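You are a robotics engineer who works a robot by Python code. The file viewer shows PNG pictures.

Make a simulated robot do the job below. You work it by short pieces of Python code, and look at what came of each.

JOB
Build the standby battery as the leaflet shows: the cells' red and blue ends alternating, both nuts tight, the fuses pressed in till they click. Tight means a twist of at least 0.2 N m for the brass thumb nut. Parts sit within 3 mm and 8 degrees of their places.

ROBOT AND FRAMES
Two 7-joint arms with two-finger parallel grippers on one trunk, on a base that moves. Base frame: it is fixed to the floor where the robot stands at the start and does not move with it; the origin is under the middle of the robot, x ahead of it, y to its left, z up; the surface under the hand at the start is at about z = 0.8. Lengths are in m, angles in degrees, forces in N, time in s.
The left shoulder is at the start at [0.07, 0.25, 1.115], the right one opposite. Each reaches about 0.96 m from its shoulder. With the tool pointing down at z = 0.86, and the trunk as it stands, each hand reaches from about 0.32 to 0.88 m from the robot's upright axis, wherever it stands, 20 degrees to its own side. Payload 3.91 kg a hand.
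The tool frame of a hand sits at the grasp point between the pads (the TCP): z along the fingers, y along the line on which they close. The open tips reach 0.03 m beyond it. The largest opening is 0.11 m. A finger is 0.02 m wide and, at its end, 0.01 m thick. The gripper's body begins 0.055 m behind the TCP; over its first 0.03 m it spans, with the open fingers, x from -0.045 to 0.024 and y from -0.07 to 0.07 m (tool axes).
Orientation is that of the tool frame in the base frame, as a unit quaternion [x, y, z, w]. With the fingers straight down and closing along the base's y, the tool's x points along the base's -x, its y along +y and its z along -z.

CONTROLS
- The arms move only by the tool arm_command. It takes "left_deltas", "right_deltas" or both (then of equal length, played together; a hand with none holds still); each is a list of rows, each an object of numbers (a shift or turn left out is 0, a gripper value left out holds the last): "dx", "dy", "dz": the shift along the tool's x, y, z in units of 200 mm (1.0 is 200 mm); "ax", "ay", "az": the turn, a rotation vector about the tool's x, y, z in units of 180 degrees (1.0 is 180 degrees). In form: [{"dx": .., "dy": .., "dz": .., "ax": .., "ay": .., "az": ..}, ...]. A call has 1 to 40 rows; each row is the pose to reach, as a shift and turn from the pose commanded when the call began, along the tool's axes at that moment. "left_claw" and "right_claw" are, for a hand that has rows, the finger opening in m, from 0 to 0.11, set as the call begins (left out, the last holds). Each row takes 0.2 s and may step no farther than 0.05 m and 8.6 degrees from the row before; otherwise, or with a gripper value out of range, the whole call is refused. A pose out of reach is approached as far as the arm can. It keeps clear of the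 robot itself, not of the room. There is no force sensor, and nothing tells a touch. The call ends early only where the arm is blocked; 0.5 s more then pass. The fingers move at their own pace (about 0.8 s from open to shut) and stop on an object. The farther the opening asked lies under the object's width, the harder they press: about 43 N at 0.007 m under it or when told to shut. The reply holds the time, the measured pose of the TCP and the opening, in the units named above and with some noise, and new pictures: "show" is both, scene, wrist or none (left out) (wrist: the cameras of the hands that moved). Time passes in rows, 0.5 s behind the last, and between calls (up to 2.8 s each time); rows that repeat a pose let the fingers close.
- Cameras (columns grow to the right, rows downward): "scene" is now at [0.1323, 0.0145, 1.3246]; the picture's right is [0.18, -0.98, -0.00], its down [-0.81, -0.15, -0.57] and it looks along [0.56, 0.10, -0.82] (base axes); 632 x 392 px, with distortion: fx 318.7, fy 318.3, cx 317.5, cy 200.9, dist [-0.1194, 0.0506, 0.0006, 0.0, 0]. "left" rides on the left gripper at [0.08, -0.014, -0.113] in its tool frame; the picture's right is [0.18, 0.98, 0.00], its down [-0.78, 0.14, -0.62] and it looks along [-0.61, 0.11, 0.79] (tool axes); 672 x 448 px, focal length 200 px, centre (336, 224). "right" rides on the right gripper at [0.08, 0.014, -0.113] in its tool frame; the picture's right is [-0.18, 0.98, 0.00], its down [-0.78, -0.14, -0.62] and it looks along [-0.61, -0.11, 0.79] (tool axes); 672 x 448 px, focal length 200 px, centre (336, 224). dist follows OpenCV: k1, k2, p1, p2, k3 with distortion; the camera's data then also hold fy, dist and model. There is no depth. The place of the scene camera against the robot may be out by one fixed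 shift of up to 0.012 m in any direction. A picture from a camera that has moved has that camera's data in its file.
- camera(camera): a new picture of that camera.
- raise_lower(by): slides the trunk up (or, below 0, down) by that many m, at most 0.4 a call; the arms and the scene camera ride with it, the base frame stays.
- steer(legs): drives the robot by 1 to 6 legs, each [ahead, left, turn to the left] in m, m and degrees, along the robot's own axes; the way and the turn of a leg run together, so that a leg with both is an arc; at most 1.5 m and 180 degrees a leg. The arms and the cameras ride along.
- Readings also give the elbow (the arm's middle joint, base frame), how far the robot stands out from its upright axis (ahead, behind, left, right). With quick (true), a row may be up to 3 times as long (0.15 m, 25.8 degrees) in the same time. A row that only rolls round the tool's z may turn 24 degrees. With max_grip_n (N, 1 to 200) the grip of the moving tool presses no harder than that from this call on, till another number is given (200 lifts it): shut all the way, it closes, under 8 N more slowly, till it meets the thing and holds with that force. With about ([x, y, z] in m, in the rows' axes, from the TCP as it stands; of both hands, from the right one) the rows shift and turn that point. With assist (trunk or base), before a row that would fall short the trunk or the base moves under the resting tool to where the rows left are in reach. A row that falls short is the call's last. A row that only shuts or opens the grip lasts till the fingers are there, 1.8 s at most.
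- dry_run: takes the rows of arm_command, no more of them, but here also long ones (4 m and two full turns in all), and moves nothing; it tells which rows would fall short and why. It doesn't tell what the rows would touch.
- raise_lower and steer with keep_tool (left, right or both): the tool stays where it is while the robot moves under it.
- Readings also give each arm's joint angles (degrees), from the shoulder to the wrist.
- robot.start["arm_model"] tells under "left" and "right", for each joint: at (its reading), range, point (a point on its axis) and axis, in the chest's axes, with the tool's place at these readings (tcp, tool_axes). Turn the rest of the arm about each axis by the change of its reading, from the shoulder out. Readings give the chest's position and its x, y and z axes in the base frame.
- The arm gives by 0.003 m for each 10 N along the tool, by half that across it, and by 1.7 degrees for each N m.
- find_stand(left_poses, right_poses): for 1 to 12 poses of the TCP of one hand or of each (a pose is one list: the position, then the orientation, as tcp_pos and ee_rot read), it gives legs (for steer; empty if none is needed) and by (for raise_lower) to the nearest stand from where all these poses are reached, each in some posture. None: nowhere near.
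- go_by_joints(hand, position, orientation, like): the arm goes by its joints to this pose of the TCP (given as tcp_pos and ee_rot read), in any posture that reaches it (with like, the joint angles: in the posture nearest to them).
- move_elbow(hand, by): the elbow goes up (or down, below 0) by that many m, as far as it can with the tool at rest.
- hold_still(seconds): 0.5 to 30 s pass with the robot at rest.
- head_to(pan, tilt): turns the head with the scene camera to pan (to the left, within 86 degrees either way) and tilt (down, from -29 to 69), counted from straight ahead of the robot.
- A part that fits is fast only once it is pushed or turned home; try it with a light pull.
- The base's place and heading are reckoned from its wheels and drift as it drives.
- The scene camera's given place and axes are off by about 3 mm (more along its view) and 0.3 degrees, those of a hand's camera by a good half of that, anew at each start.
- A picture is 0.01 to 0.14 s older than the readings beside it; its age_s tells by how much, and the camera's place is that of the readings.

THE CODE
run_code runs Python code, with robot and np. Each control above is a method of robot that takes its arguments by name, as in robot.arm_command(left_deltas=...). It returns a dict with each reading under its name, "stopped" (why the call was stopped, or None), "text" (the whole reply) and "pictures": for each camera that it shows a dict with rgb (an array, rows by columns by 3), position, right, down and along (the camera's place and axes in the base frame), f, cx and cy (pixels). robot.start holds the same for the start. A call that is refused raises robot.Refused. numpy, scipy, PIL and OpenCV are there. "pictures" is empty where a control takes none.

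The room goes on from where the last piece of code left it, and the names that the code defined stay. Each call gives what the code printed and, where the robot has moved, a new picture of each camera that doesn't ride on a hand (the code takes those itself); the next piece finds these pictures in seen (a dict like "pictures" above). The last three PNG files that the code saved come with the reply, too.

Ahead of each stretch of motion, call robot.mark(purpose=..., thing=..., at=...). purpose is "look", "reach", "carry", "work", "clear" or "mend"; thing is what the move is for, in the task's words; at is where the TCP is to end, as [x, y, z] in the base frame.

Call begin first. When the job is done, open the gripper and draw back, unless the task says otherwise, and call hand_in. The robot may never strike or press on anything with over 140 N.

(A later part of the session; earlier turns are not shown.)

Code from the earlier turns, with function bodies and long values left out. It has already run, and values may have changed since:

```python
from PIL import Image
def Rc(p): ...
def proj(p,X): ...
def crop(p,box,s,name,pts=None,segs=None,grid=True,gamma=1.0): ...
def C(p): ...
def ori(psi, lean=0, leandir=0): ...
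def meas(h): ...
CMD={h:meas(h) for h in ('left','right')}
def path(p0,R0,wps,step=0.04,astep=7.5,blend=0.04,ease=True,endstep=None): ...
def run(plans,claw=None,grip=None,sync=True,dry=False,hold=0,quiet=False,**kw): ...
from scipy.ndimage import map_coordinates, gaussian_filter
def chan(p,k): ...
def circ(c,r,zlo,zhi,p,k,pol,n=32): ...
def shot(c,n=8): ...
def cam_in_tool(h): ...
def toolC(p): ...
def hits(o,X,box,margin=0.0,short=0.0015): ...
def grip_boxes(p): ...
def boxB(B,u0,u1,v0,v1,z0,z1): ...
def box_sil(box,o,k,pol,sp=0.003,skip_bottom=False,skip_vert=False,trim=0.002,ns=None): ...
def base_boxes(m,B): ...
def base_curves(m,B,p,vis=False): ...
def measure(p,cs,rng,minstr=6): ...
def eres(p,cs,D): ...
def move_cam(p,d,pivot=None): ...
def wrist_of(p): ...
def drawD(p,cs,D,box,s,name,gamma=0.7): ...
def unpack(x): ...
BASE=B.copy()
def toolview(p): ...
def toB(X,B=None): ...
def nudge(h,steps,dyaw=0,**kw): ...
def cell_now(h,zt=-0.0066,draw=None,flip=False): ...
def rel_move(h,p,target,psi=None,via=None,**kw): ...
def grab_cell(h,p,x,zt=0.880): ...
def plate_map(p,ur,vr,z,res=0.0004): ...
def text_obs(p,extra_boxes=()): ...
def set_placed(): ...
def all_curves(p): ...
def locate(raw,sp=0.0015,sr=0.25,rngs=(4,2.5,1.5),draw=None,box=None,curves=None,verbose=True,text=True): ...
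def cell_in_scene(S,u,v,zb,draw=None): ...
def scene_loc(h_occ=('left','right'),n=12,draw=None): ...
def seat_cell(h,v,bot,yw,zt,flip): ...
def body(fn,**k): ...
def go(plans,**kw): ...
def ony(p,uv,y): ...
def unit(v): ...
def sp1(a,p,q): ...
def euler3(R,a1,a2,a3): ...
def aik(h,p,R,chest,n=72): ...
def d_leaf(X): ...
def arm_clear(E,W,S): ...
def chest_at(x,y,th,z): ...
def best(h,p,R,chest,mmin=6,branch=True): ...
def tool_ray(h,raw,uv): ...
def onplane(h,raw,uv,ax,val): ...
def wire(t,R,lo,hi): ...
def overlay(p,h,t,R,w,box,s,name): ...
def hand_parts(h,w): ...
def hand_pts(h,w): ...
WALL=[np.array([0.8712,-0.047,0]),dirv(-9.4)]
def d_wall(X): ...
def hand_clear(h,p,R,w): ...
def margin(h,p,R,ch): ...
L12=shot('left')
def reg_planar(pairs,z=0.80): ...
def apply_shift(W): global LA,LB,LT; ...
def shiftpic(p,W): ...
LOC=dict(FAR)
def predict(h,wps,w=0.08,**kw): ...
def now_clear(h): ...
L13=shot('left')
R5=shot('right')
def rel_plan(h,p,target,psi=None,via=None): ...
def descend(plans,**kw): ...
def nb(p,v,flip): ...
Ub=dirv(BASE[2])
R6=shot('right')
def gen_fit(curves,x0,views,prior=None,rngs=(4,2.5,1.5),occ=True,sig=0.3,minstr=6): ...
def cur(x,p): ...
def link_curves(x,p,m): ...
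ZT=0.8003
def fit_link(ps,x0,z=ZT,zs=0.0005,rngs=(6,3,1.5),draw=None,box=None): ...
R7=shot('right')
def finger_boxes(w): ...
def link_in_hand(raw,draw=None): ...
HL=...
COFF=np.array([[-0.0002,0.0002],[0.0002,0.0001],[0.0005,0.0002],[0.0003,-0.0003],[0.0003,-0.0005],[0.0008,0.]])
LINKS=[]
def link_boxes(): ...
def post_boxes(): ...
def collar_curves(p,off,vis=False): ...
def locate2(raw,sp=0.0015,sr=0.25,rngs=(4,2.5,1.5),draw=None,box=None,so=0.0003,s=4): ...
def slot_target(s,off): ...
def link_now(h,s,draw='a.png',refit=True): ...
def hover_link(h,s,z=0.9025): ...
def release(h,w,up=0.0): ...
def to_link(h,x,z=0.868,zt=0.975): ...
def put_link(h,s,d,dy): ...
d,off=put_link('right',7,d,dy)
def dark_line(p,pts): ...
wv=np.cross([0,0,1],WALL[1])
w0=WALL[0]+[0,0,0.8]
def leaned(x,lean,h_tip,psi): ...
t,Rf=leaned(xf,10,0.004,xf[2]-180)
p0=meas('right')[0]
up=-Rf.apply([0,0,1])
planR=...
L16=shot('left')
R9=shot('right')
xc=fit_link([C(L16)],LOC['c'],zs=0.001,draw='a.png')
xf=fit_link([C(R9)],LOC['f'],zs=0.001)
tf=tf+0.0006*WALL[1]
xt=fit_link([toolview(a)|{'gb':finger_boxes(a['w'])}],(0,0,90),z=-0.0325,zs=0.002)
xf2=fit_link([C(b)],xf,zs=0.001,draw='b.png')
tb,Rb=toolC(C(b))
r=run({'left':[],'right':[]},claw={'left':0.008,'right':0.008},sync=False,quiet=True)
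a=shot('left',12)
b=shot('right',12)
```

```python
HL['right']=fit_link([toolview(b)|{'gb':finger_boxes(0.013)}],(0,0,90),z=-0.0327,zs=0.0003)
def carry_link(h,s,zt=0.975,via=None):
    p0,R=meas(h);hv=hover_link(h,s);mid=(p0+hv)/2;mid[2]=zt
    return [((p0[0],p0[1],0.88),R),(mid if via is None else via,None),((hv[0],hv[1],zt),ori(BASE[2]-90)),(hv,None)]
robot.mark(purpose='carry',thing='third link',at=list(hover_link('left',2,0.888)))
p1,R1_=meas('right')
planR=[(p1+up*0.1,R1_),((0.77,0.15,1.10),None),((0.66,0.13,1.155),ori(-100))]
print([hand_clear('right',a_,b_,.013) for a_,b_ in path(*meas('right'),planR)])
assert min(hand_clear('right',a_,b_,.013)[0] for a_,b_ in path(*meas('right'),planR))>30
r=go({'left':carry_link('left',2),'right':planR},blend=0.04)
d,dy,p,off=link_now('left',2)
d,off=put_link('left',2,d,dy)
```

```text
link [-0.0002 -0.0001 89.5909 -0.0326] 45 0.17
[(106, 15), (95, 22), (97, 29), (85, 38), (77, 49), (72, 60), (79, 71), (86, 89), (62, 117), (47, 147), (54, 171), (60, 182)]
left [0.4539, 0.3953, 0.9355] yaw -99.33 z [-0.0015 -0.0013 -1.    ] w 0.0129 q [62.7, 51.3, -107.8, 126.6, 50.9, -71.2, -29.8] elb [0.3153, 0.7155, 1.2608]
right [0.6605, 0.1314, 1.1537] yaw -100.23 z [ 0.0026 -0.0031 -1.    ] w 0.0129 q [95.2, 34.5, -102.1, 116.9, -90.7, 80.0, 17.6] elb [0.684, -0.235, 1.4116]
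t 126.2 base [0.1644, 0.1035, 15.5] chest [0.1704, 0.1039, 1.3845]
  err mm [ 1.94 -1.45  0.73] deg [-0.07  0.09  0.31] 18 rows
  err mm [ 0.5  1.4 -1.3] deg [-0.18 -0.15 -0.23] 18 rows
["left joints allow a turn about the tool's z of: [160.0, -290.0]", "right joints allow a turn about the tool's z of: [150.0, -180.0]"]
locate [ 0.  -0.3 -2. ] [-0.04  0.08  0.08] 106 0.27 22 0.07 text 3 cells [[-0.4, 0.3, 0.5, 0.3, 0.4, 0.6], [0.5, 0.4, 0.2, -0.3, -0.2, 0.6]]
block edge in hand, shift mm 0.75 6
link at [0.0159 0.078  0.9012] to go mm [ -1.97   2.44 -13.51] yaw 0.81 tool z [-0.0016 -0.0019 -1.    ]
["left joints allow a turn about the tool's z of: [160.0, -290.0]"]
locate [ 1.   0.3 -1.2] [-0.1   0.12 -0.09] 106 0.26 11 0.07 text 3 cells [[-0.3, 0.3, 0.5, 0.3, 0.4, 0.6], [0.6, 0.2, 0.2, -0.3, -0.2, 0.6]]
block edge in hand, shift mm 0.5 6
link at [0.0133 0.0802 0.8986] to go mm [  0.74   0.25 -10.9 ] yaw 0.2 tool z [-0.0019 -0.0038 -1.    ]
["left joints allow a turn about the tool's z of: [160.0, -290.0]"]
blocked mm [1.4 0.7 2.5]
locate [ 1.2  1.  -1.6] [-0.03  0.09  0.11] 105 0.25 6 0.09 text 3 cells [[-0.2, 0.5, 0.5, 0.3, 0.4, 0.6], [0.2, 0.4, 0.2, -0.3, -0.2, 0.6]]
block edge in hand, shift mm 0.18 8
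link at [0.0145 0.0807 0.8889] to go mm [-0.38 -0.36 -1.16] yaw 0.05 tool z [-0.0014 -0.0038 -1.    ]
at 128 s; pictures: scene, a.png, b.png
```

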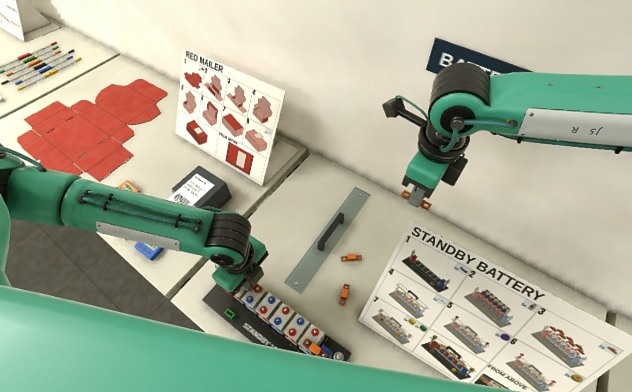

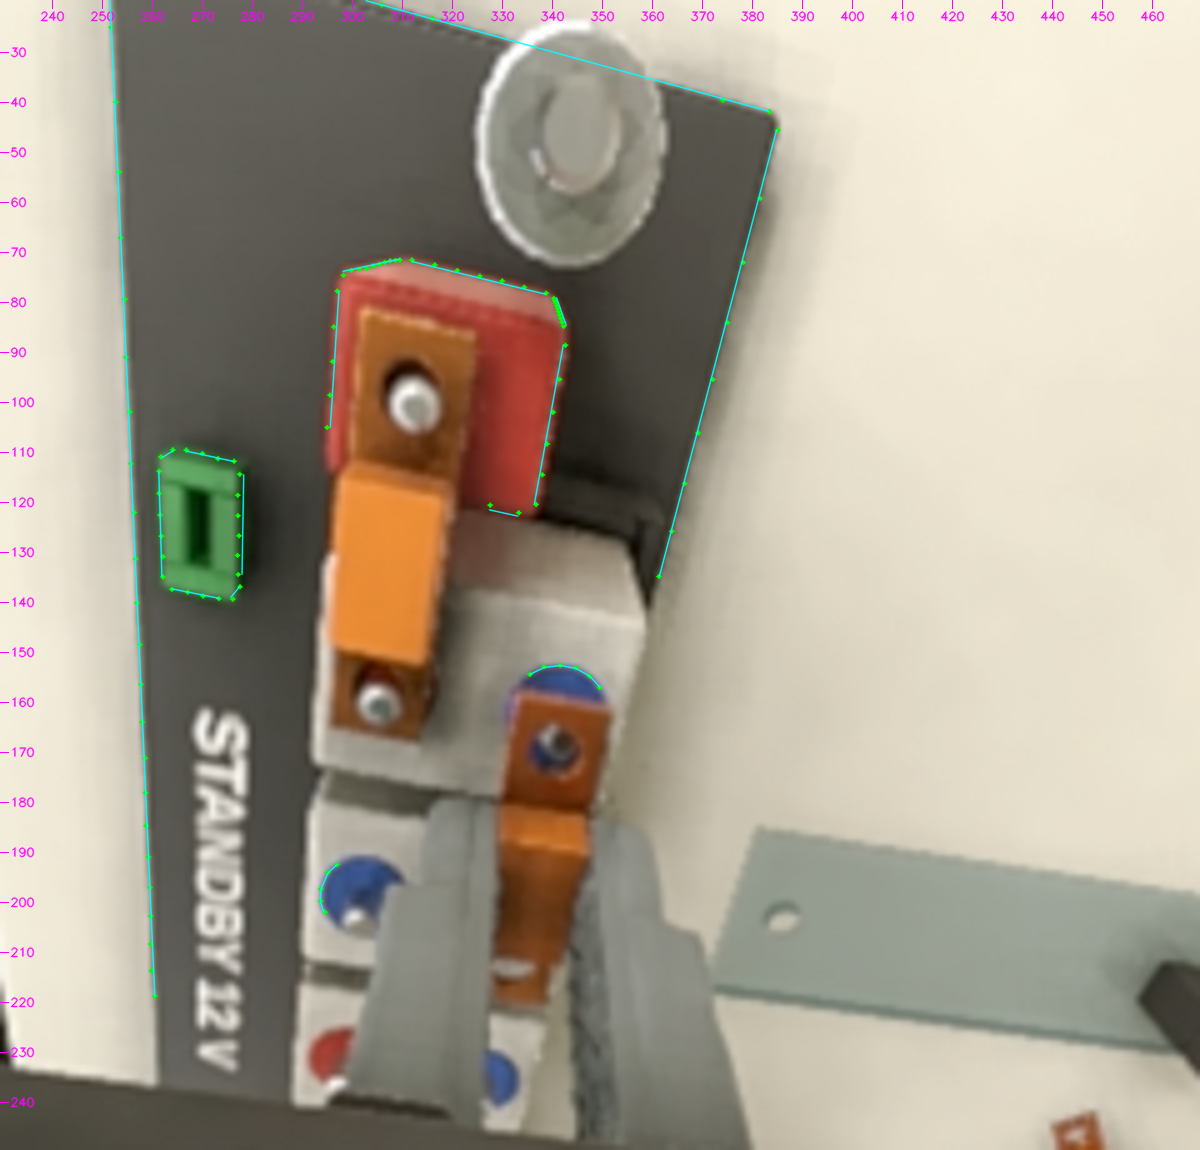

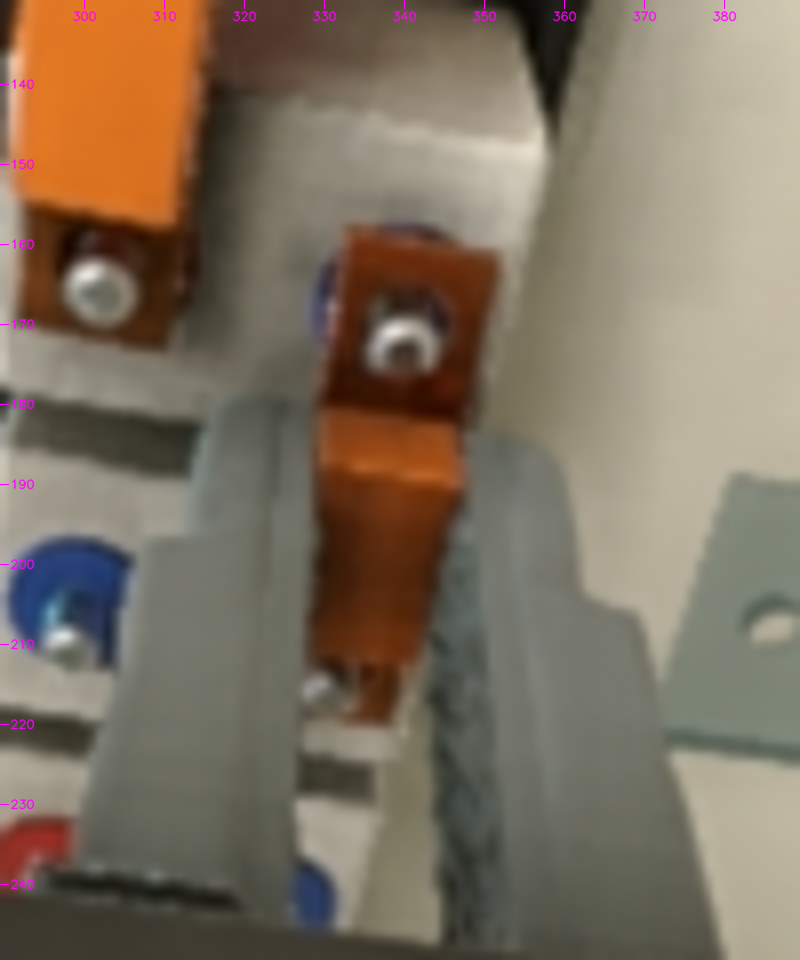

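```python
robot.mark(purpose='clear',thing='third link',at=[0.61,0.42,0.97])
release('left',0.021,up=0.002);LINKS.append(2);COFF[:2]=off[:2]
p0,R=meas('left');hv=hover_link('right',6)
robot.mark(purpose='carry',thing='fourth link',at=list(hover_link('right',6,0.888)))
planR=[((0.55,0.17,1.14),None),((hv[0],hv[1],1.0),ori(BASE[2]-90)),(hv,None)]
r=go({'left':[((p0[0],p0[1],0.975),R),((0.61,0.42,0.97),ori(-75))],'right':planR},blend=0.04);now_clear('right')
def put_link(h,s,d,dy):
    for k in range(3):
        r=nudge(h,[(d[0],d[1],d[2]+0.0108)],dyaw=dy,quiet=True)
        d,dy,p,off=link_now(h,s,draw='a.png')
        if np.hypot(*d[:2])<0.001 and abs(dy)<1.0: break
    else: raise RuntimeError('not aligned')
    e0=meas(h)[0]-CMD[h][0]
    r=nudge(h,[(0.7*d[0],0.7*d[1],d[2]+0.0008)],dyaw=dy,step=0.006,quiet=True)
    print('blocked mm',np.round((meas(h)[0]-CMD[h][0]-e0)*1000,1))
    d,dy,p,off=link_now(h,s,draw=None);crop(p,(290,130,390,250),8,'b.png')
    return d,off
d,dy,p,off=link_now('right',6)
d,off=put_link('right',6,d,dy)
```

```text
["left joints allow a turn about the tool's z of: [160.0, -290.0]"]
left [0.6087, 0.4207, 0.9713] yaw -75.21 z [ 0.0024  0.0032 -1.    ] w 0.0211 q [69.2, 43.1, -97.5, 107.0, 67.9, -74.4, -22.5] elb [0.375, 0.6838, 1.2726]
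right [0.4255, 0.2373, 0.9362] yaw -99.66 z [-0.0059 -0.0023 -1.    ] w 0.0129 q [72.1, 2.0, -119.0, 113.8, -119.7, 72.0, 56.3] elb [0.6622, -0.0172, 1.25]
t 131.8 base [0.1644, 0.1035, 15.5] chest [0.1704, 0.1055, 1.3811]
  err mm [-1.3  0.7  1.3] deg [ 0.18 -0.14 -0.21] 11 rows
  err mm [ 0.54 -1.52  1.07] deg [-0.13  0.34 -0.02] 11 rows
["left joints allow a turn about the tool's z of: [150.0, -230.0]", "right joints allow a turn about the tool's z of: [160.0, -250.0]"]
right arm 114 hand (138, 431)
locate [ 0.9  2.1 -1.4] [-0.14  0.16 -0.05] 53 0.17 103 0.13 text 0 cells [[-0.2, 0.5, 0.6, 0.4, 0.3, 0.6], [0.2, 0.4, 0.2, -0.3, -0.4, 0.6]]
block edge in hand, shift mm -2.46 1
link at [ 0.0148 -0.0804  0.9022] to go mm [ -0.38   0.52 -14.55] yaw 1.08 tool z [-0.0075 -0.0025 -1.    ]
["right joints allow a turn about the tool's z of: [160.0, -240.0]"]
locate [ 1.3  0.8 -0.4] [-0.18  0.22 -0.18] 55 0.16 103 0.15 text 0 cells [[-0.2, 0.5, 0.6, 0.3, 0.3, 0.6], [0.2, 0.4, 0.3, -0.3, -0.3, 0.6]]
numpy/_core/fromnumeric.py:3860: RuntimeWarning: Mean of empty slice.
  return _methods._mean(a, axis=axis, dtype=dtype,
numpy/_core/_methods.py:144: RuntimeWarning: invalid value encountered in scalar divide
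  ret = ret.dtype.type(ret / rcount)
block edge in hand, shift mm 0.0 0
link at [ 0.0149 -0.0802  0.8998] to go mm [ -0.43   0.36 -12.13] yaw 0.08 tool z [-0.0092 -0.0038 -1.    ]
["right joints allow a turn about the tool's z of: [160.0, -240.0]"]
blocked mm [0.2 1.4 1.3]
locate [ 0.4  0.3 -1.9] [-0.17  0.16 -0.02] 55 0.18 96 0.16 text 0 cells [[-0.2, 0.5, 0.6, 0.3, 0.3, 0.6], [0.2, 0.4, 0.2, -0.4, -0.2, 0.6]]
block edge in hand, shift mm 0.67 6
link at [ 0.014  -0.0803  0.8885] to go mm [ 0.5   0.53 -0.84] yaw -0.43 tool z [-0.011   0.0036 -0.9999]
at 134 s; pictures: scene, a.png, b.png
```

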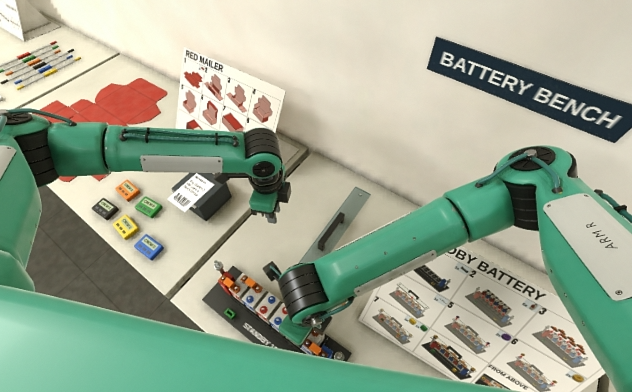

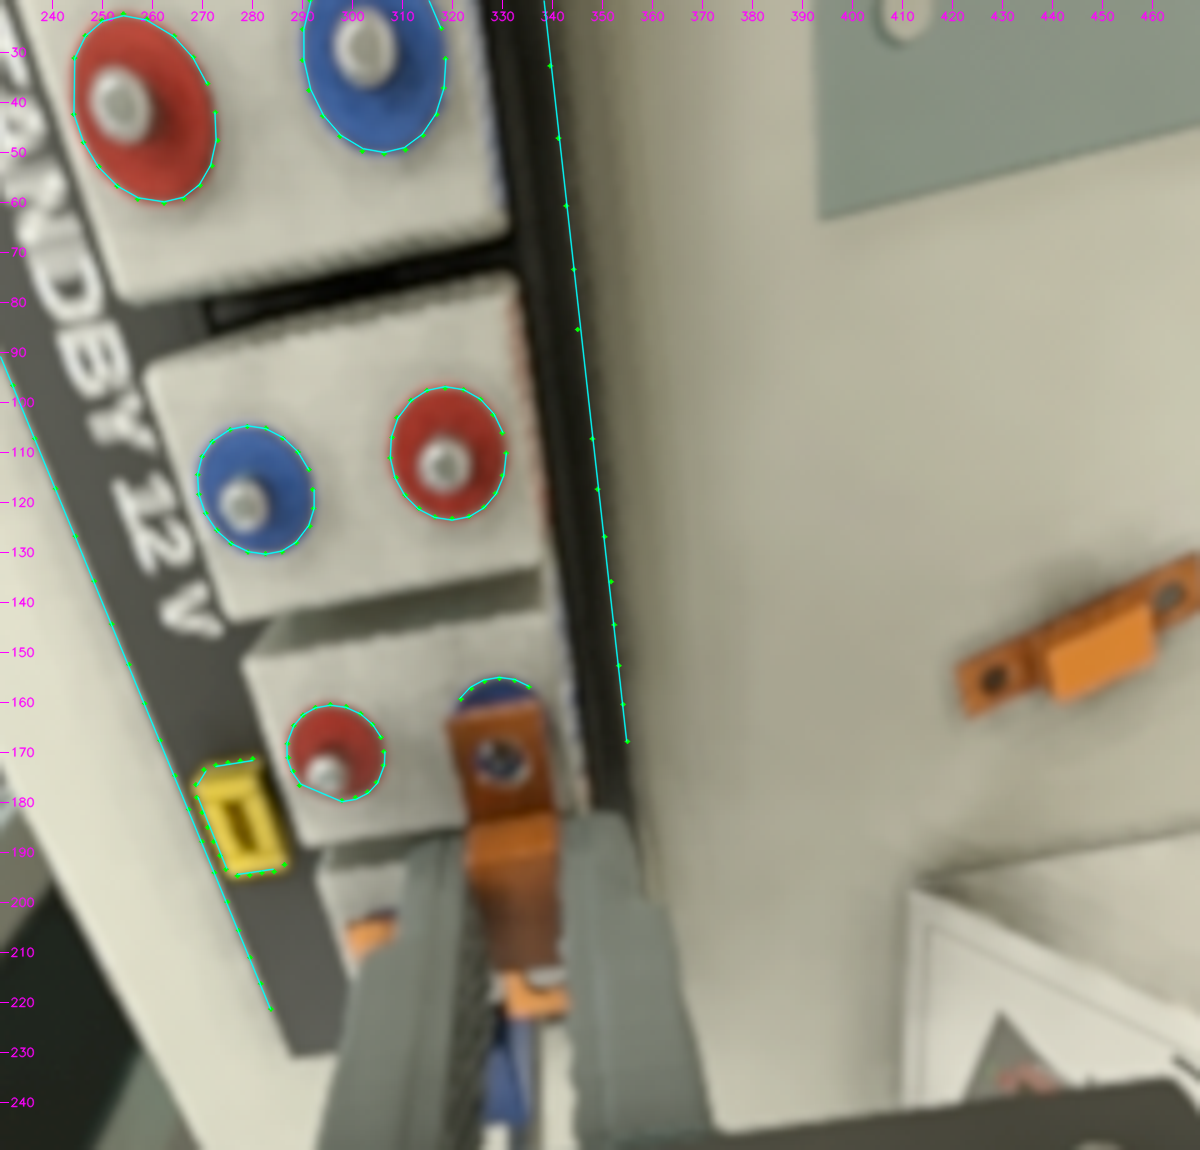

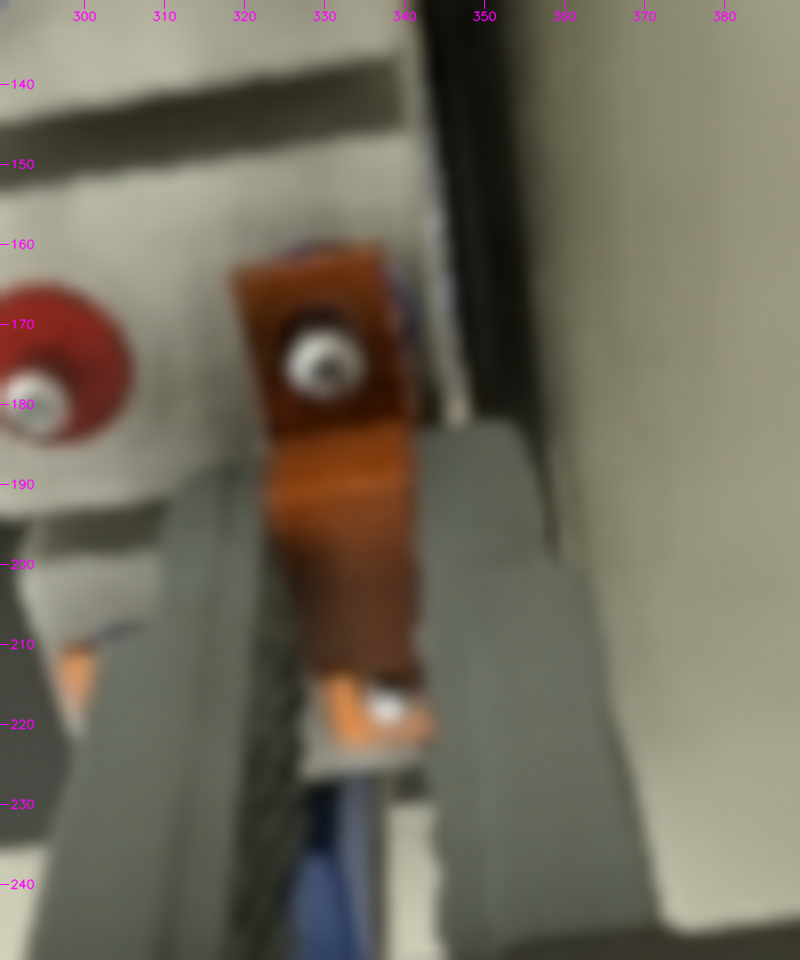

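```python
COFF[2:]=off[2:]
def ring_curves(x,p,k='purple',kh='lum',n=36):
    """x: cx,cy,z bottom,R,height,r hole"""
    c=np.r_[x[:2],0];o=circ(c,x[3],x[2],x[2]+x[4],p,k,-1,n=n);hcirc=circ(c,x[5],x[2]+x[4],x[2]+x[4],p,kh,1,n=16)
    return [('o',)+o+(np.ones(n,bool),),('h',)+hcirc+(np.ones(16,bool),)]
def cur(x,p):
    o=x[6:].reshape(-1,2)[p['i']];return ring_curves(np.r_[x[:2]+o,x[2:6]],p,kh='purple')
vs=[C(R6),C(R5),C(L12)]
for i,q in enumerate(vs): q['i']=i
x0=np.r_[0.7205,-0.089,ZT,0.011,0.008,0.0045,np.zeros(6)]
x,info=gen_fit(cur,x0,vs,prior=lambda x:np.r_[(x[2]-ZT)/0.0005,x[6:]/0.0015],rngs=(6,3,1.5),minstr=3);print(x,info['n'],info['med'])
im=[]
for i in (0,1):
    c=proj(vs[i],[x[0],x[1],0.805]).round();im.append(drawD(vs[i],cur(x,vs[i]),info['Ds'][i],(c[0]-25,c[1]-25,c[0]+25,c[1]+25),12,None,gamma=.7))
Image.fromarray(np.hstack(im)).save('a.png')
LOC['sp2'][:2]=x[:2]+x[6:8];xs=np.r_[LOC['sp2'][:2],0];p0,R=meas('right')
planR=[((p0[0],p0[1],0.99),R),((0.58,0.15,1.15),None),(xs+0.02*Ub+[0,0.03,1.16],None),(xs+0.025*Ub+[0,0,1.03],ori(-95)),(xs+0.015*Ub+[0,0,0.9],None),(xs+0.003*Ub+[0,0,0.862],None)]
predict('right',planR+[(xs+[0,0,0.832],None)],w=0.04,blend=0.05)
```

```text
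[ 0.7196 -0.093   0.8009  0.0109  0.0023  0.0037 -0.      0.0021 -0.0016 -0.0019  0.0017 -0.    ] 156 0.19
[0.425 0.238 0.944] [  73.    2. -118.  115. -119.   72.   55.] 0 [ 0.67 -0.02  1.26] arm 120 hand (133, 431)
[0.428 0.236 0.983] [  76.    3. -115.  118. -115.   74.   55.] 0 [ 0.68 -0.02  1.28] arm 145 hand (146, 427)
[0.448 0.225 1.014] [  80.    7. -113.  121. -112.   75.   53.] 0 [ 0.69 -0.04  1.3 ] arm 166 hand (140, 406)
[0.473 0.211 1.04 ] [  83.   11. -111.  123. -108.   75.   49.] 0 [ 0.69 -0.07  1.33] arm 182 hand (126, 379)
[0.498 0.196 1.066] [  87.   16. -109.  125. -104.   75.   45.] 0 [ 0.7  -0.1   1.35] arm 196 hand (112, 351)
[0.523 0.182 1.092] [  90.   20. -107.  126. -101.   76.   40.] 0 [ 0.7  -0.13  1.37] arm 205 hand (99, 324)
[0.549 0.168 1.118] [  92.   24. -105.  126.  -97.   77.   35.] 0 [ 0.7  -0.16  1.39] arm 218 hand (86, 297)
[0.575 0.149 1.139] [  95.   29. -104.  126.  -93.   78.   29.] 0 [ 0.69 -0.2   1.41] arm 228 hand (71, 268)
[0.6   0.122 1.151] [  96.   35. -104.  126.  -92.   78.   23.] 0 [ 0.68 -0.23  1.41] arm 231 hand (61, 238)
[0.624 0.091 1.153] [  97.   40. -104.  126.  -91.   79.   17.] 0 [ 0.67 -0.27  1.41] arm 229 hand (58, 210)
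[0.647 0.06  1.154] [  97.   46. -105.  125.  -91.   79.   10.] 0 [ 0.65 -0.3   1.41] arm 229 hand (62, 182)
[0.67  0.029 1.156] [  98.   51. -105.  124.  -91.   79.    4.] 0 [ 0.64 -0.33  1.41] arm 232 hand (61, 153)
[ 0.693 -0.003  1.157] [  98.   55. -106.  121.  -90.   80.   -3.] 0 [ 0.62 -0.36  1.41] arm 237 hand (66, 125)
[ 0.717 -0.034  1.158] [  99.   59. -106.  119.  -90.   80.   -9.] 0 [ 0.6  -0.38  1.41] arm 244 hand (80, 97)
[ 0.735 -0.062  1.142] [  98.   62. -107.  116.  -91.   79.  -15.] 0 [ 0.59 -0.4   1.4 ] arm 236 hand (86, 74)
[ 0.741 -0.077  1.107] [  95.   63. -109.  114.  -94.   75.  -17.] 0 [ 0.59 -0.4   1.39] arm 207 hand (81, 66)
[ 0.743 -0.086  1.069] [  91.   62. -111.  113.  -97.   71.  -18.] 0 [ 0.59 -0.4   1.38] arm 174 hand (77, 63)
[ 0.743 -0.092  1.03 ] [  88.   62. -113.  111. -100.   67.  -19.] 0 [ 0.59 -0.4   1.37] arm 143 hand (60, 62)
[ 0.741 -0.094  0.991] [  84.   60. -114.  108. -103.   63.  -18.] 0 [ 0.59 -0.39  1.35] arm 112 hand (56, 63)
[ 0.738 -0.094  0.953] [  80.   58. -115.  105. -106.   60.  -17.] 0 [ 0.6  -0.38  1.33] arm 84 hand (54, 66)
[ 0.735 -0.094  0.914] [  76.   56. -116.  102. -108.   56.  -17.] 0 [ 0.61 -0.37  1.32] arm 63 hand (65, 69)
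[ 0.727 -0.092  0.876] [  73.   54. -117.   99. -110.   52.  -15.] 0 [ 0.61 -0.36  1.3 ] arm 44 hand (48, 77)
[ 0.721 -0.091  0.846] [  70.   52. -117.   96. -112.   49.  -14.] 0 [ 0.61 -0.35  1.28] arm 34 hand (51, 83)
[ 0.72  -0.091  0.832] [  68.   51. -118.   94. -113.   48.  -14.] 0 [ 0.61 -0.34  1.27] arm 33 hand (57, 85)
at 134 s; pictures: a.png
```

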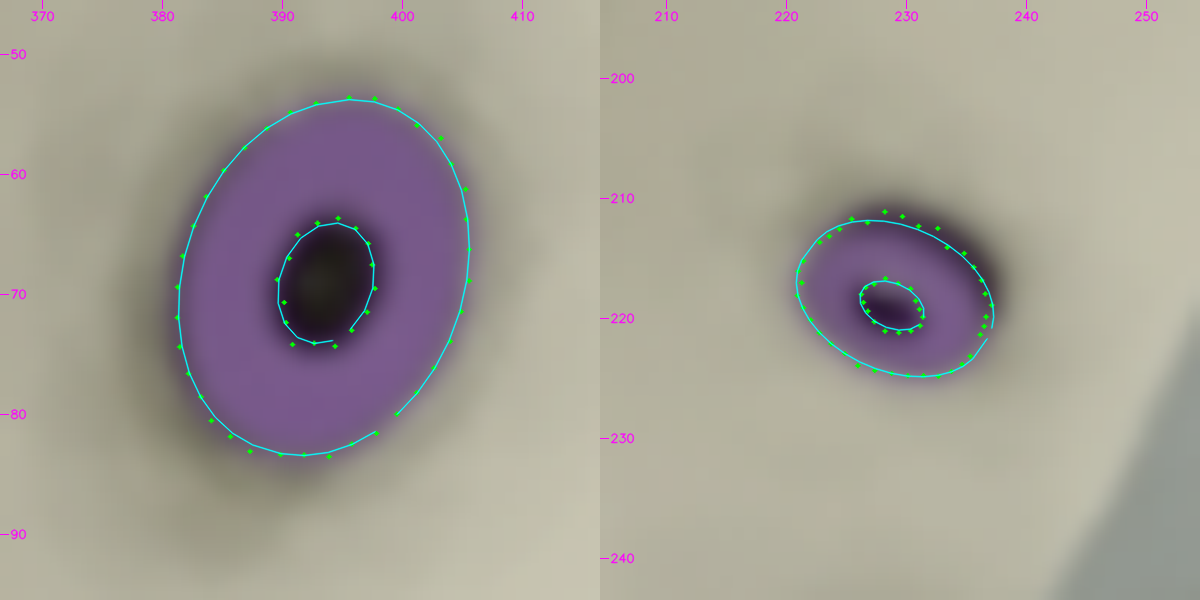

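```python
_path=path
def path(p0,R0,wps,delay=0,**k): return [(np.array(p0,float),R0)]*delay+_path(p0,R0,wps,**k)
robot.mark(purpose='clear',thing='fourth link',at=list(meas('right')[0]+[0,0,0.05]))
release('right',0.021,up=0.001);LINKS.append(6)
xb=LOC['b']
planL=[((xb[0],xb[1]+0.02,0.94),ori(xb[2])),((xb[0],xb[1],0.9),None),((xb[0],xb[1],0.868),None)]
print(min(hand_clear('left',a_,b_,.03) for a_,b_ in path(*meas('left'),planL)))
robot.mark(purpose='reach',thing='fifth link and far spacer',at=[xb[0],xb[1],0.833])
r=go({'right':planR,'left':dict(wps=planL,delay=12)},claw={'left':0.032},blend=0.05);now_clear('right');now_clear('left')
L17=shot('left');R10=shot('right',12)
xb=fit_link([C(L17)],LOC['b'],zs=0.001,draw='a.png')
crop(R10,(280,130,400,240),9,'b.png',gamma=0.7)
```

```text
["right joints allow a turn about the tool's z of: [160.0, -240.0]"]
(45, 202)
right [0.7228, -0.0909, 0.8623] yaw -95.11 z [ 0.  0. -1.] w 0.0208 q [72.3, 52.7, -118.4, 98.7, -111.8, 50.8, -12.7] elb [0.613, -0.3514, 1.2937]
left [0.6534, 0.2271, 0.8678] yaw -60.00 z [-0.0015  0.0055 -1.    ] w 0.0319 q [59.5, 14.3, -98.6, 84.9, 60.4, -73.0, 2.3] elb [0.4712, 0.5273, 1.1797]
t 140.0 base [0.1644, 0.1035, 15.5] chest [0.1709, 0.1016, 1.3808]
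  err mm [0.24 0.55 0.3 ] deg [ 0.    0.   -0.11] 23 rows
  err mm [ 0.02  1.52 -0.2 ] deg [0.31 0.08 0.16] 23 rows
["left joints allow a turn about the tool's z of: [180.0, -210.0]", "right joints allow a turn about the tool's z of: [190.0, -160.0]"]
right arm 36 hand (46, 82)
left arm 48 hand (47, 202)
link [  0.6528   0.2248 -60.1509   0.8005] 68 0.13
at 140 s; pictures: scene, a.png, b.png
```

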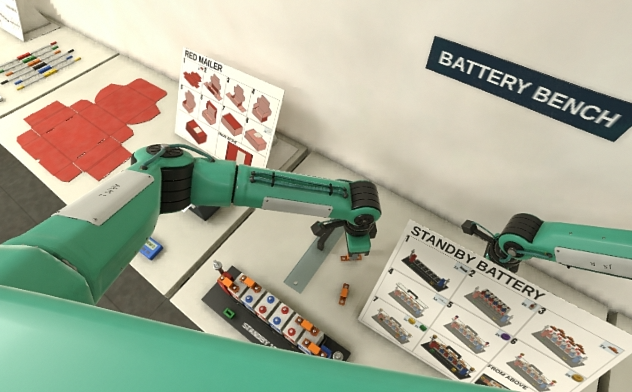

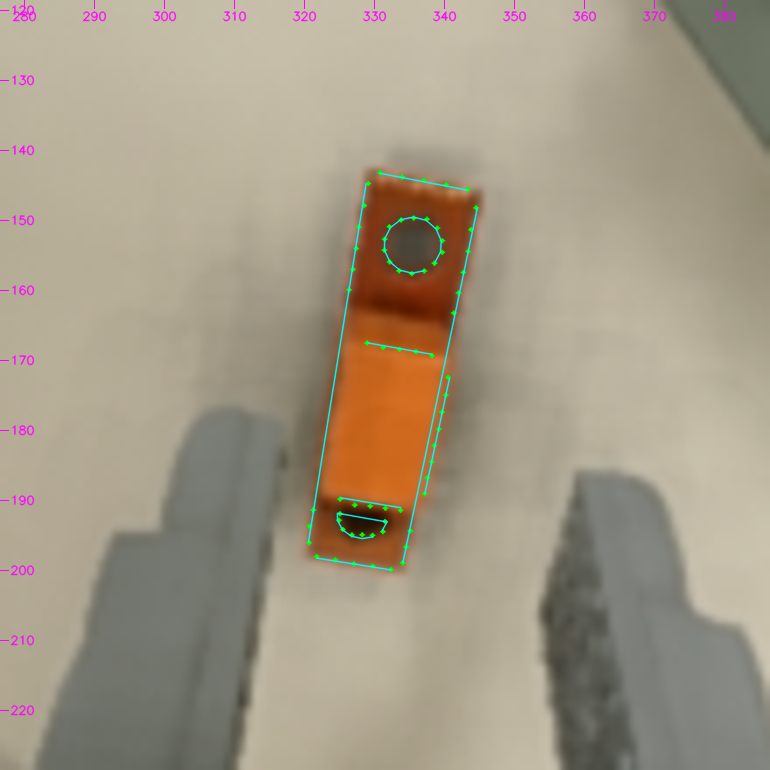

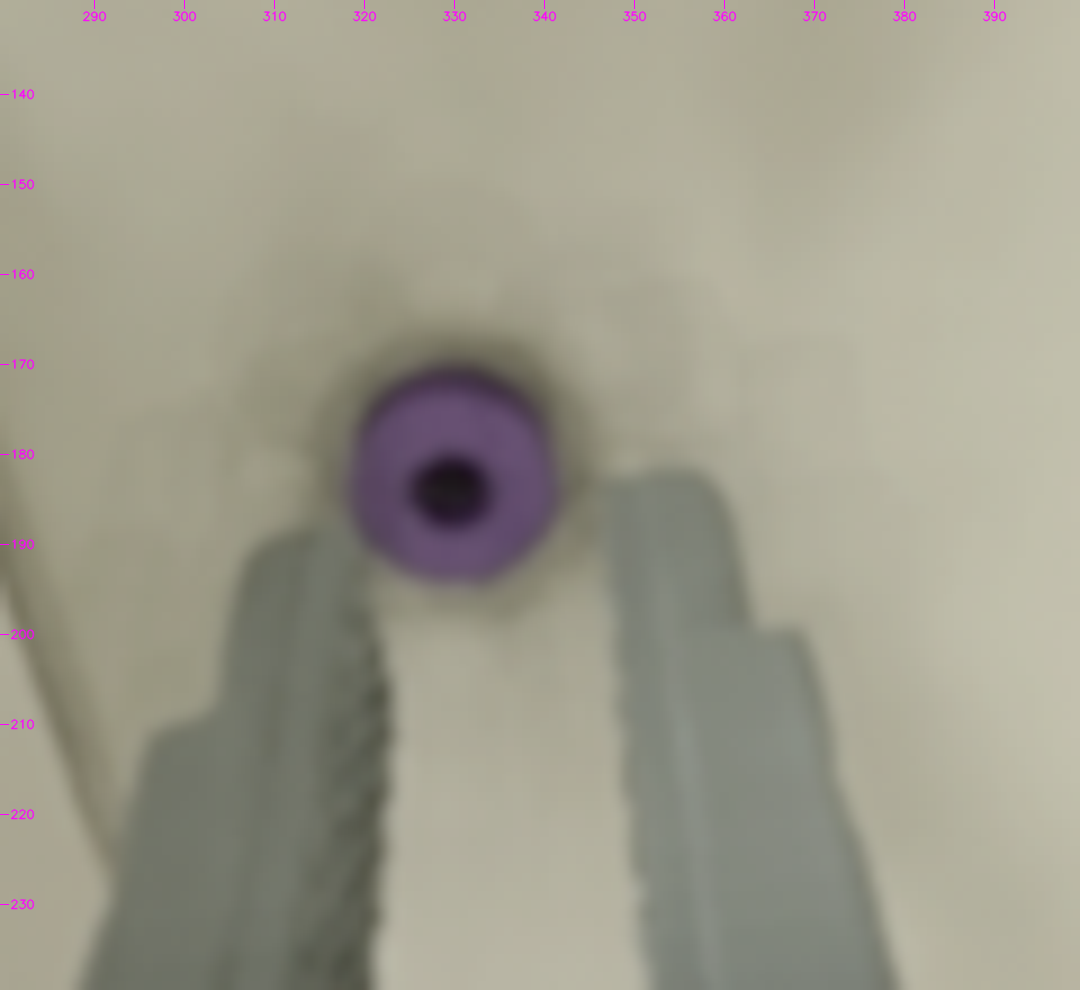

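```python
def cur(x,p):
    o=x[6:].reshape(-1,2)[p['i']];return ring_curves2(np.r_[x[:2]+o,x[2:6]],p)
def ring_curves2(x,p,ko='G',po=1,kh='R',n=36):
    c=np.r_[x[:2],0];o=circ(c,x[3],x[2],x[2]+x[4],p,ko,po,n=n);hcirc=circ(c,x[5],x[2]+x[4],x[2]+x[4],p,kh,1,n=16)
    return [('o',)+o+(np.ones(n,bool),),('h',)+hcirc+(np.ones(16,bool),)]
vs=[C(R10),C(R6),C(R5),C(L12)]
for i,q in enumerate(vs): q['i']=i
x0=np.r_[0.7195,-0.090,ZT,0.011,0.007,0.004,np.zeros(8)]
x,info=gen_fit(cur,x0,vs,prior=lambda x:np.r_[(x[2]-ZT)/0.0003,x[6:]/0.002],rngs=(5,3,1.5),minstr=3);print(x,info['n'],info['med'])
im=[]
for i in (0,2):
    c=proj(vs[i],[x[0],x[1],0.805]).round();im.append(drawD(vs[i],cur(x,vs[i]),info['Ds'][i],(c[0]-25,c[1]-25,c[0]+25,c[1]+25),12,None,gamma=.7))
Image.fromarray(np.hstack(im)).save('a.png')
xs2=x[:2]+x[6:8];SP=x[3:6].copy();print(xs2,SP)
```

```text
[ 0.7192 -0.0918  0.8004  0.011   0.0067  0.0041 -0.0007 -0.0019 -0.0001  0.0001 -0.0004 -0.0001  0.0014  0.0019] 196 0.17
[ 0.7186 -0.0937] [0.011  0.0067 0.0041]
at 140 s; pictures: a.png
```

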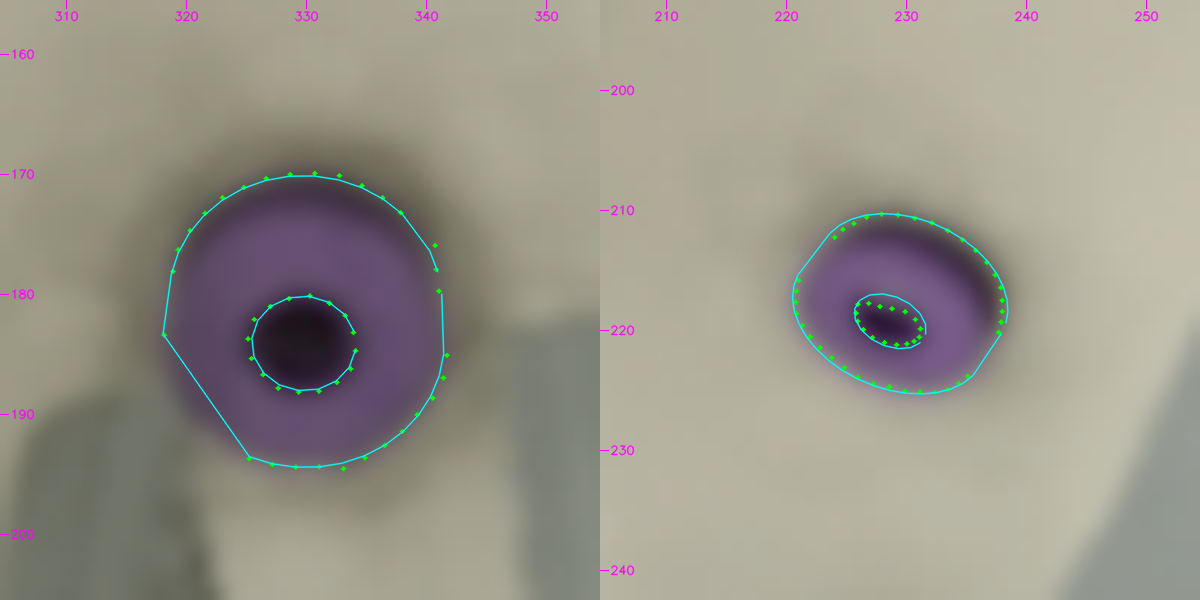

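```python
def fit_ring(ps,x0,dims,z=ZT,zs=0.0005,rngs=(6,3,1.5),draw=None,ko='G',po=1,kh='R'):
    cv=lambda x,p:ring_curves2(np.r_[x,dims],p,ko,po,kh)
    x,info=gen_fit(cv,np.r_[x0[:2],z],ps,prior=lambda x:[(x[2]-z)/zs],rngs=rngs,minstr=3);print('ring',x,info['n'],info['med'])
    if draw:
        c=proj(ps[0],[x[0],x[1],x[2]]).round();drawD(ps[0],cv(x,ps[0]),info['Ds'][0],(c[0]-40,c[1]-40,c[0]+40,c[1]+40),9,draw,gamma=.7)
    return x
SP=np.array([0.011,0.007,0.0041])
descend({'left':rel_plan('left',C(L17),(xb[0],xb[1],xb[3]+0.0325),xb[2],0.5),'right':dict(wps=rel_plan('right',C(R10),(xs2[0],xs2[1],0.8315),None,0.4),delay=1)},claw={'right':0.04},step=0.014)
now_clear('right')
a=shot('left');b=shot('right',12)
xt=fit_link([toolview(a)|{'gb':finger_boxes(a['w'])}],(0,0,90),z=-0.0325,zs=0.002)
xr=fit_ring([toolview(b)|{'gb':finger_boxes(b['w'])}],(0,0),SP,z=-0.0312,zs=0.001,draw='b.png')
assert np.abs(xt[:2]).max()<0.004 and np.abs(xr[:2]).max()<0.003
r=run({'left':[],'right':[]},claw={'left':0.008,'right':0.016},sync=False,quiet=True);print(r['left_width'],r['right_width'])
a=shot('left',12);b=shot('right',12)
HL['left']=fit_link([toolview(a)|{'gb':finger_boxes(0.013)}],xt,z=xt[3],zs=0.0003,draw='a.png')
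HS={'right':fit_ring([toolview(b)|{'gb':finger_boxes(b['w'])}],(0,xr[1]),SP,z=xr[2],zs=0.0003,draw='c.png')}
```

```text
left [0.6515, 0.2255, 0.8324] yaw -60.00 z [-0.0015  0.0055 -1.    ] w 0.0319 q [57.1, 12.9, -100.3, 80.6, 59.0, -69.6, 1.3] elb [0.4673, 0.5171, 1.1651]
right [0.7174, -0.0931, 0.83] yaw -95.11 z [ 0.0015  0.0013 -1.    ] w 0.0397 q [68.7, 50.9, -118.5, 95.3, -113.4, 47.9, -12.3] elb [0.6147, -0.3428, 1.2756]
t 141.4 base [0.1644, 0.1035, 15.5] chest [0.1707, 0.1014, 1.3812]
  err mm [ 1.5   2.24 -0.8 ] deg [0.31 0.08 0.43] 5 rows
  err mm [-0.03  0.43  0.48] deg [ 0.08 -0.08 -0.11] 5 rows
["left joints allow a turn about the tool's z of: [180.0, -210.0]", "right joints allow a turn about the tool's z of: [190.0, -170.0]"]
right arm 30 hand (56, 87)
link [-0.0006 -0.     89.8365 -0.0309] 61 0.13
ring [ 0.0008  0.0016 -0.0305] 51 0.11
["left joints allow a turn about the tool's z of: [180.0, -210.0]", "right joints allow a turn about the tool's z of: [190.0, -170.0]"]
0.0139 0.02
link [-0.0001 -0.0001 90.6608 -0.0309] 46 0.19
ring [-0.0001  0.0015 -0.0305] 37 0.08
at 142 s; pictures: scene, b.png, a.png, c.png
```

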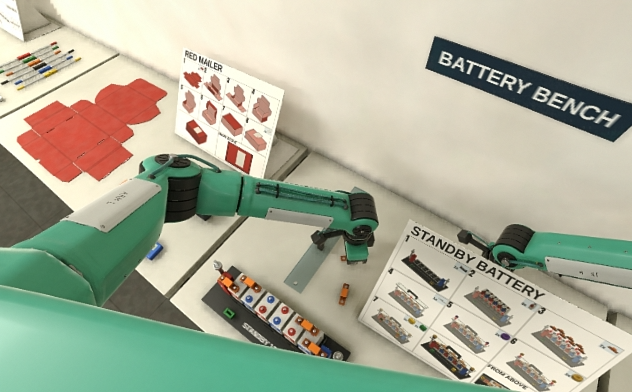

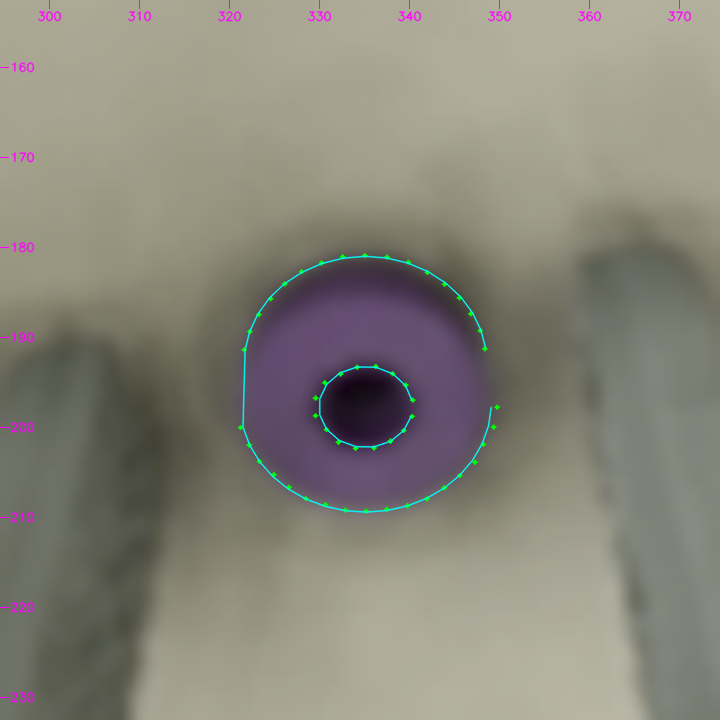

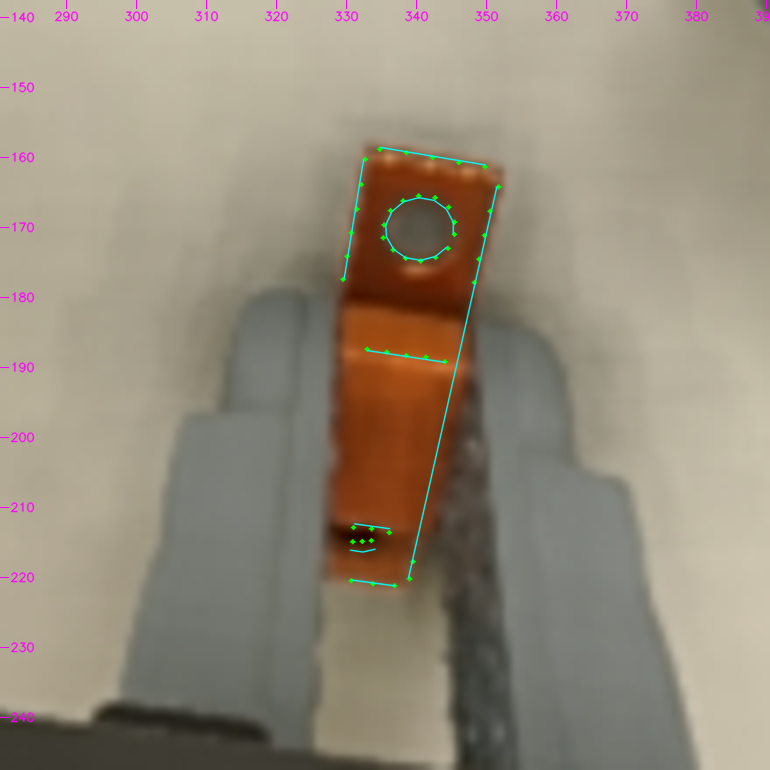

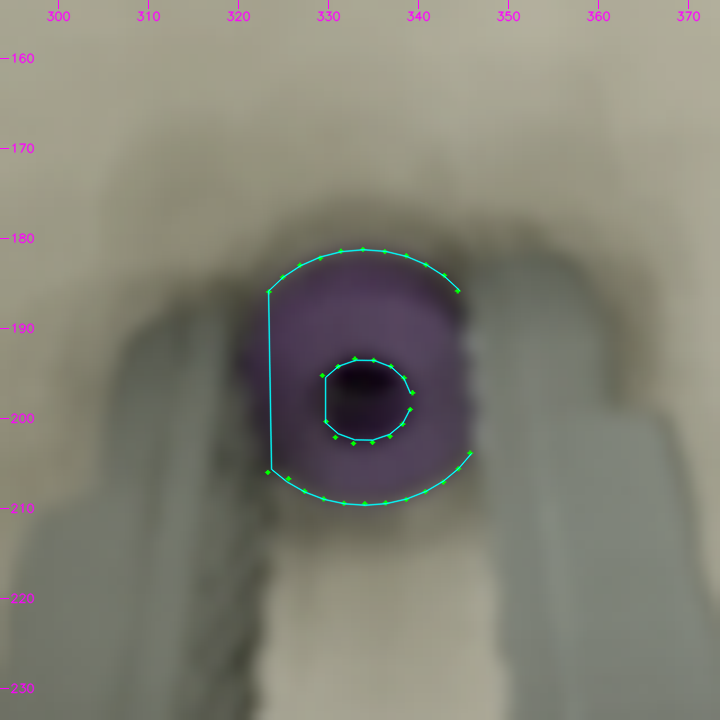

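```python
robot.mark(purpose='carry',thing='fifth link',at=list(hover_link('left',3,0.888)))
p1,R1_=meas('right');P1=np.r_[p1[:2],0]
planR=[(P1+0.005*Ub+[0,0,0.87],R1_),(P1+0.025*Ub+[0,0,0.95],None),(P1+0.025*Ub+[0,0,1.08],None),(P1+[0,0,1.16],R1_)]
assert min(min(hand_clear('right',a_,b_,.02)) for a_,b_ in path(*meas('right'),planR))>35
planL=carry_link('left',3,via=(0.58,0.32,0.975))
assert min(min(hand_clear('left',a_,b_,.02)) for a_,b_ in path(*meas('left'),planL))>35
r=go({'left':planL,'right':planR},blend=0.04)
if r['left_width']<0.0133: HL['left'][2]=90.0
d,dy,p,off=link_now('left',3)
```

```text
left [0.4154, 0.3574, 0.9351] yaw -99.57 z [-0.0026  0.0031 -1.    ] w 0.0128 q [62.3, 47.3, -112.6, 131.1, 45.7, -73.6, -20.2] elb [0.3329, 0.6963, 1.2467]
right [0.7159, -0.0925, 1.1606] yaw -95.11 z [ 0.0015  0.0013 -1.    ] w 0.02 q [99.2, 67.6, -106.1, 121.0, -91.0, 81.5, -16.4] elb [0.558, -0.4283, 1.4081]
t 146.1 base [0.1644, 0.1035, 15.5] chest [0.1708, 0.103, 1.3851]
  err mm [-2.   -4.4   1.66] deg [0.18 0.15 0.07] 12 rows
  err mm [-1.4  0.7  0.6] deg [0. 0. 0.] 12 rows
["left joints allow a turn about the tool's z of: [170.0, -280.0]", "right joints allow a turn about the tool's z of: [180.0, -150.0]"]
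locate [0.1 0.4 0.2] [0.06 0.09 0.08] 74 0.21 16 0.14 text 3 cells [[-0.2, 0.6, 0.6, 0.3, 0.3, 0.6], [0.2, 0.4, 0.1, -0.3, -0.2, 0.6]]
block edge in hand, shift mm 0.92 2
link at [-0.0148  0.0352  0.9038] to go mm [  1.34   5.04 -16.09] yaw -0.15 tool z [-0.0033  0.0045 -1.    ]
at 146 s; pictures: scene, a.png
```

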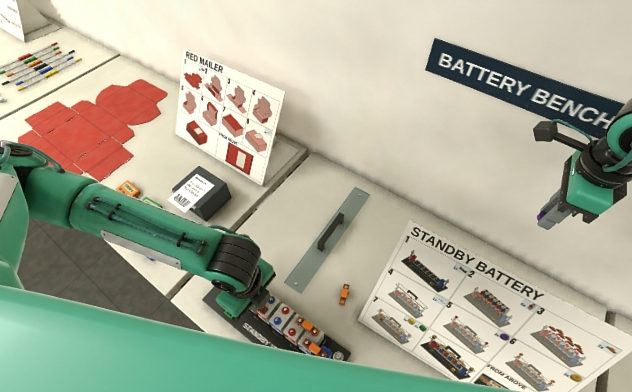

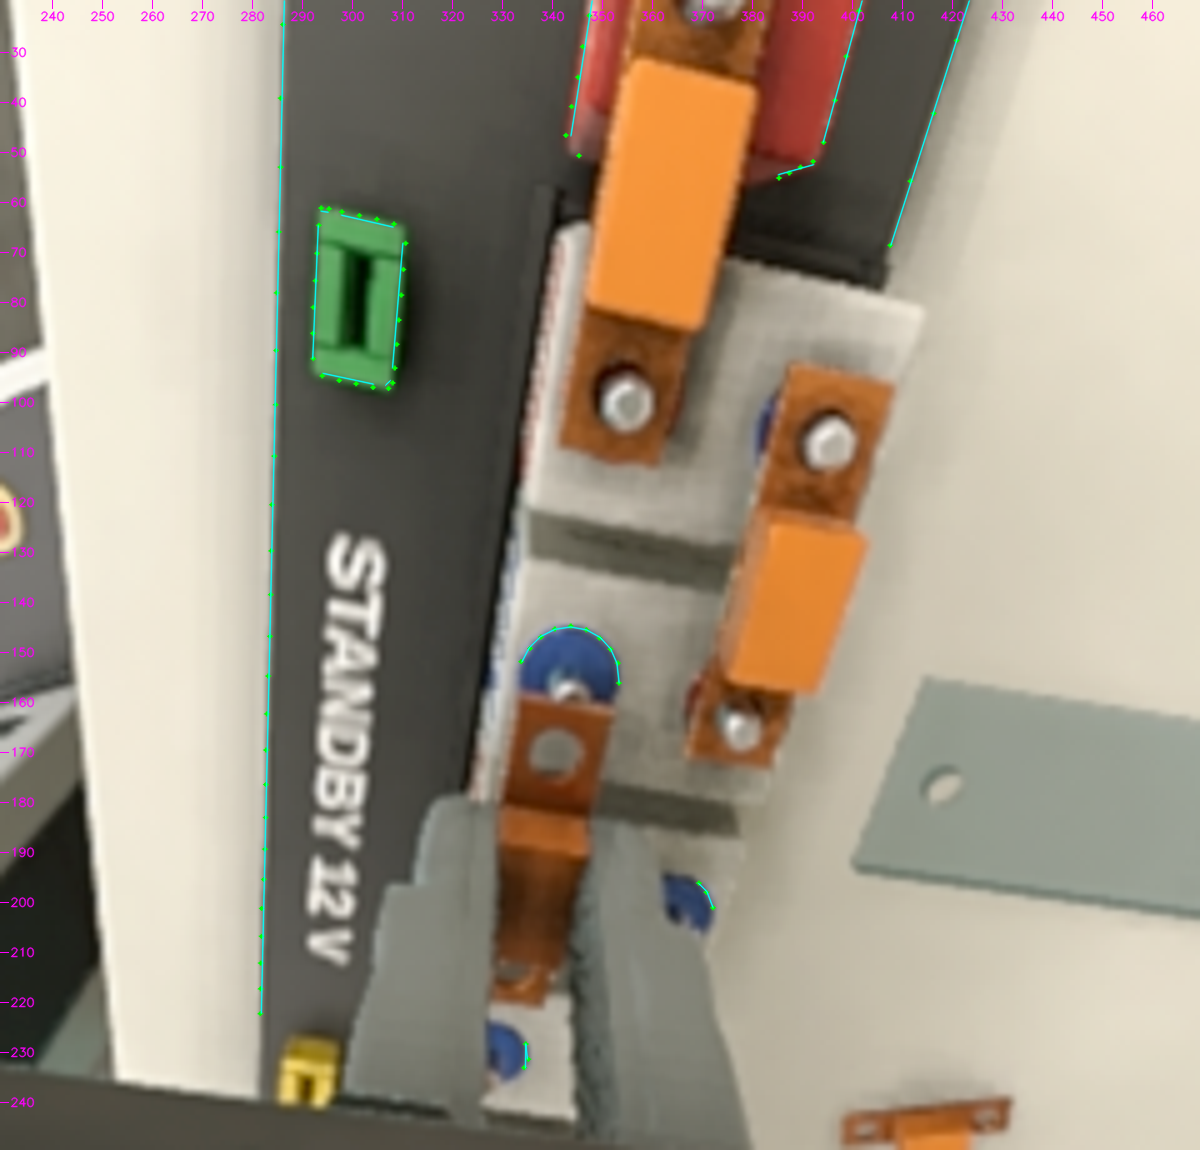

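```python
a=shot('left',12);x2=fit_link([toolview(a)|{'gb':finger_boxes(0.013)}],HL['left'],z=HL['left'][3],zs=0.0003,rngs=(2.5,1.5))
d,off=put_link('left',3,d,dy)
```

```text
link [-0.0003  0.0003 89.9946 -0.0309] 40 0.23
["left joints allow a turn about the tool's z of: [170.0, -280.0]"]
locate [ 1.3 -1.  -0.9] [-0.    0.07  0.06] 79 0.29 6 0.07 text 2 cells [[-0.2, 0.4, 0.6, 0.3, 0.3, 0.6], [0.2, 0.5, 0.2, -0.4, -0.2, 0.6]]
block edge in hand, shift mm 0.18 2
link at [-0.0127  0.0409  0.8977] to go mm [-0.81 -0.56 -9.98] yaw 0.27 tool z [-0.0032  0.0018 -1.    ]
["left joints allow a turn about the tool's z of: [170.0, -280.0]"]
blocked mm [-0.5  1.3  0.1]
locate [ 0.9 -0.7 -0.7] [ 0.03 -0.01 -0.13] 75 0.21 0  text 2 cells [[-0.2, 0.5, 0.6, 0.3, 0.3, 0.6], [0.2, 0.4, 0.2, -0.4, -0.2, 0.6]]
block edge in hand, shift mm 0.54 8
link at [-0.0132  0.0408  0.8893] to go mm [-0.23 -0.46 -1.64] yaw -0.21 tool z [-0.0018  0.0042 -1.    ]
at 148 s; pictures: scene, a.png, b.png
```

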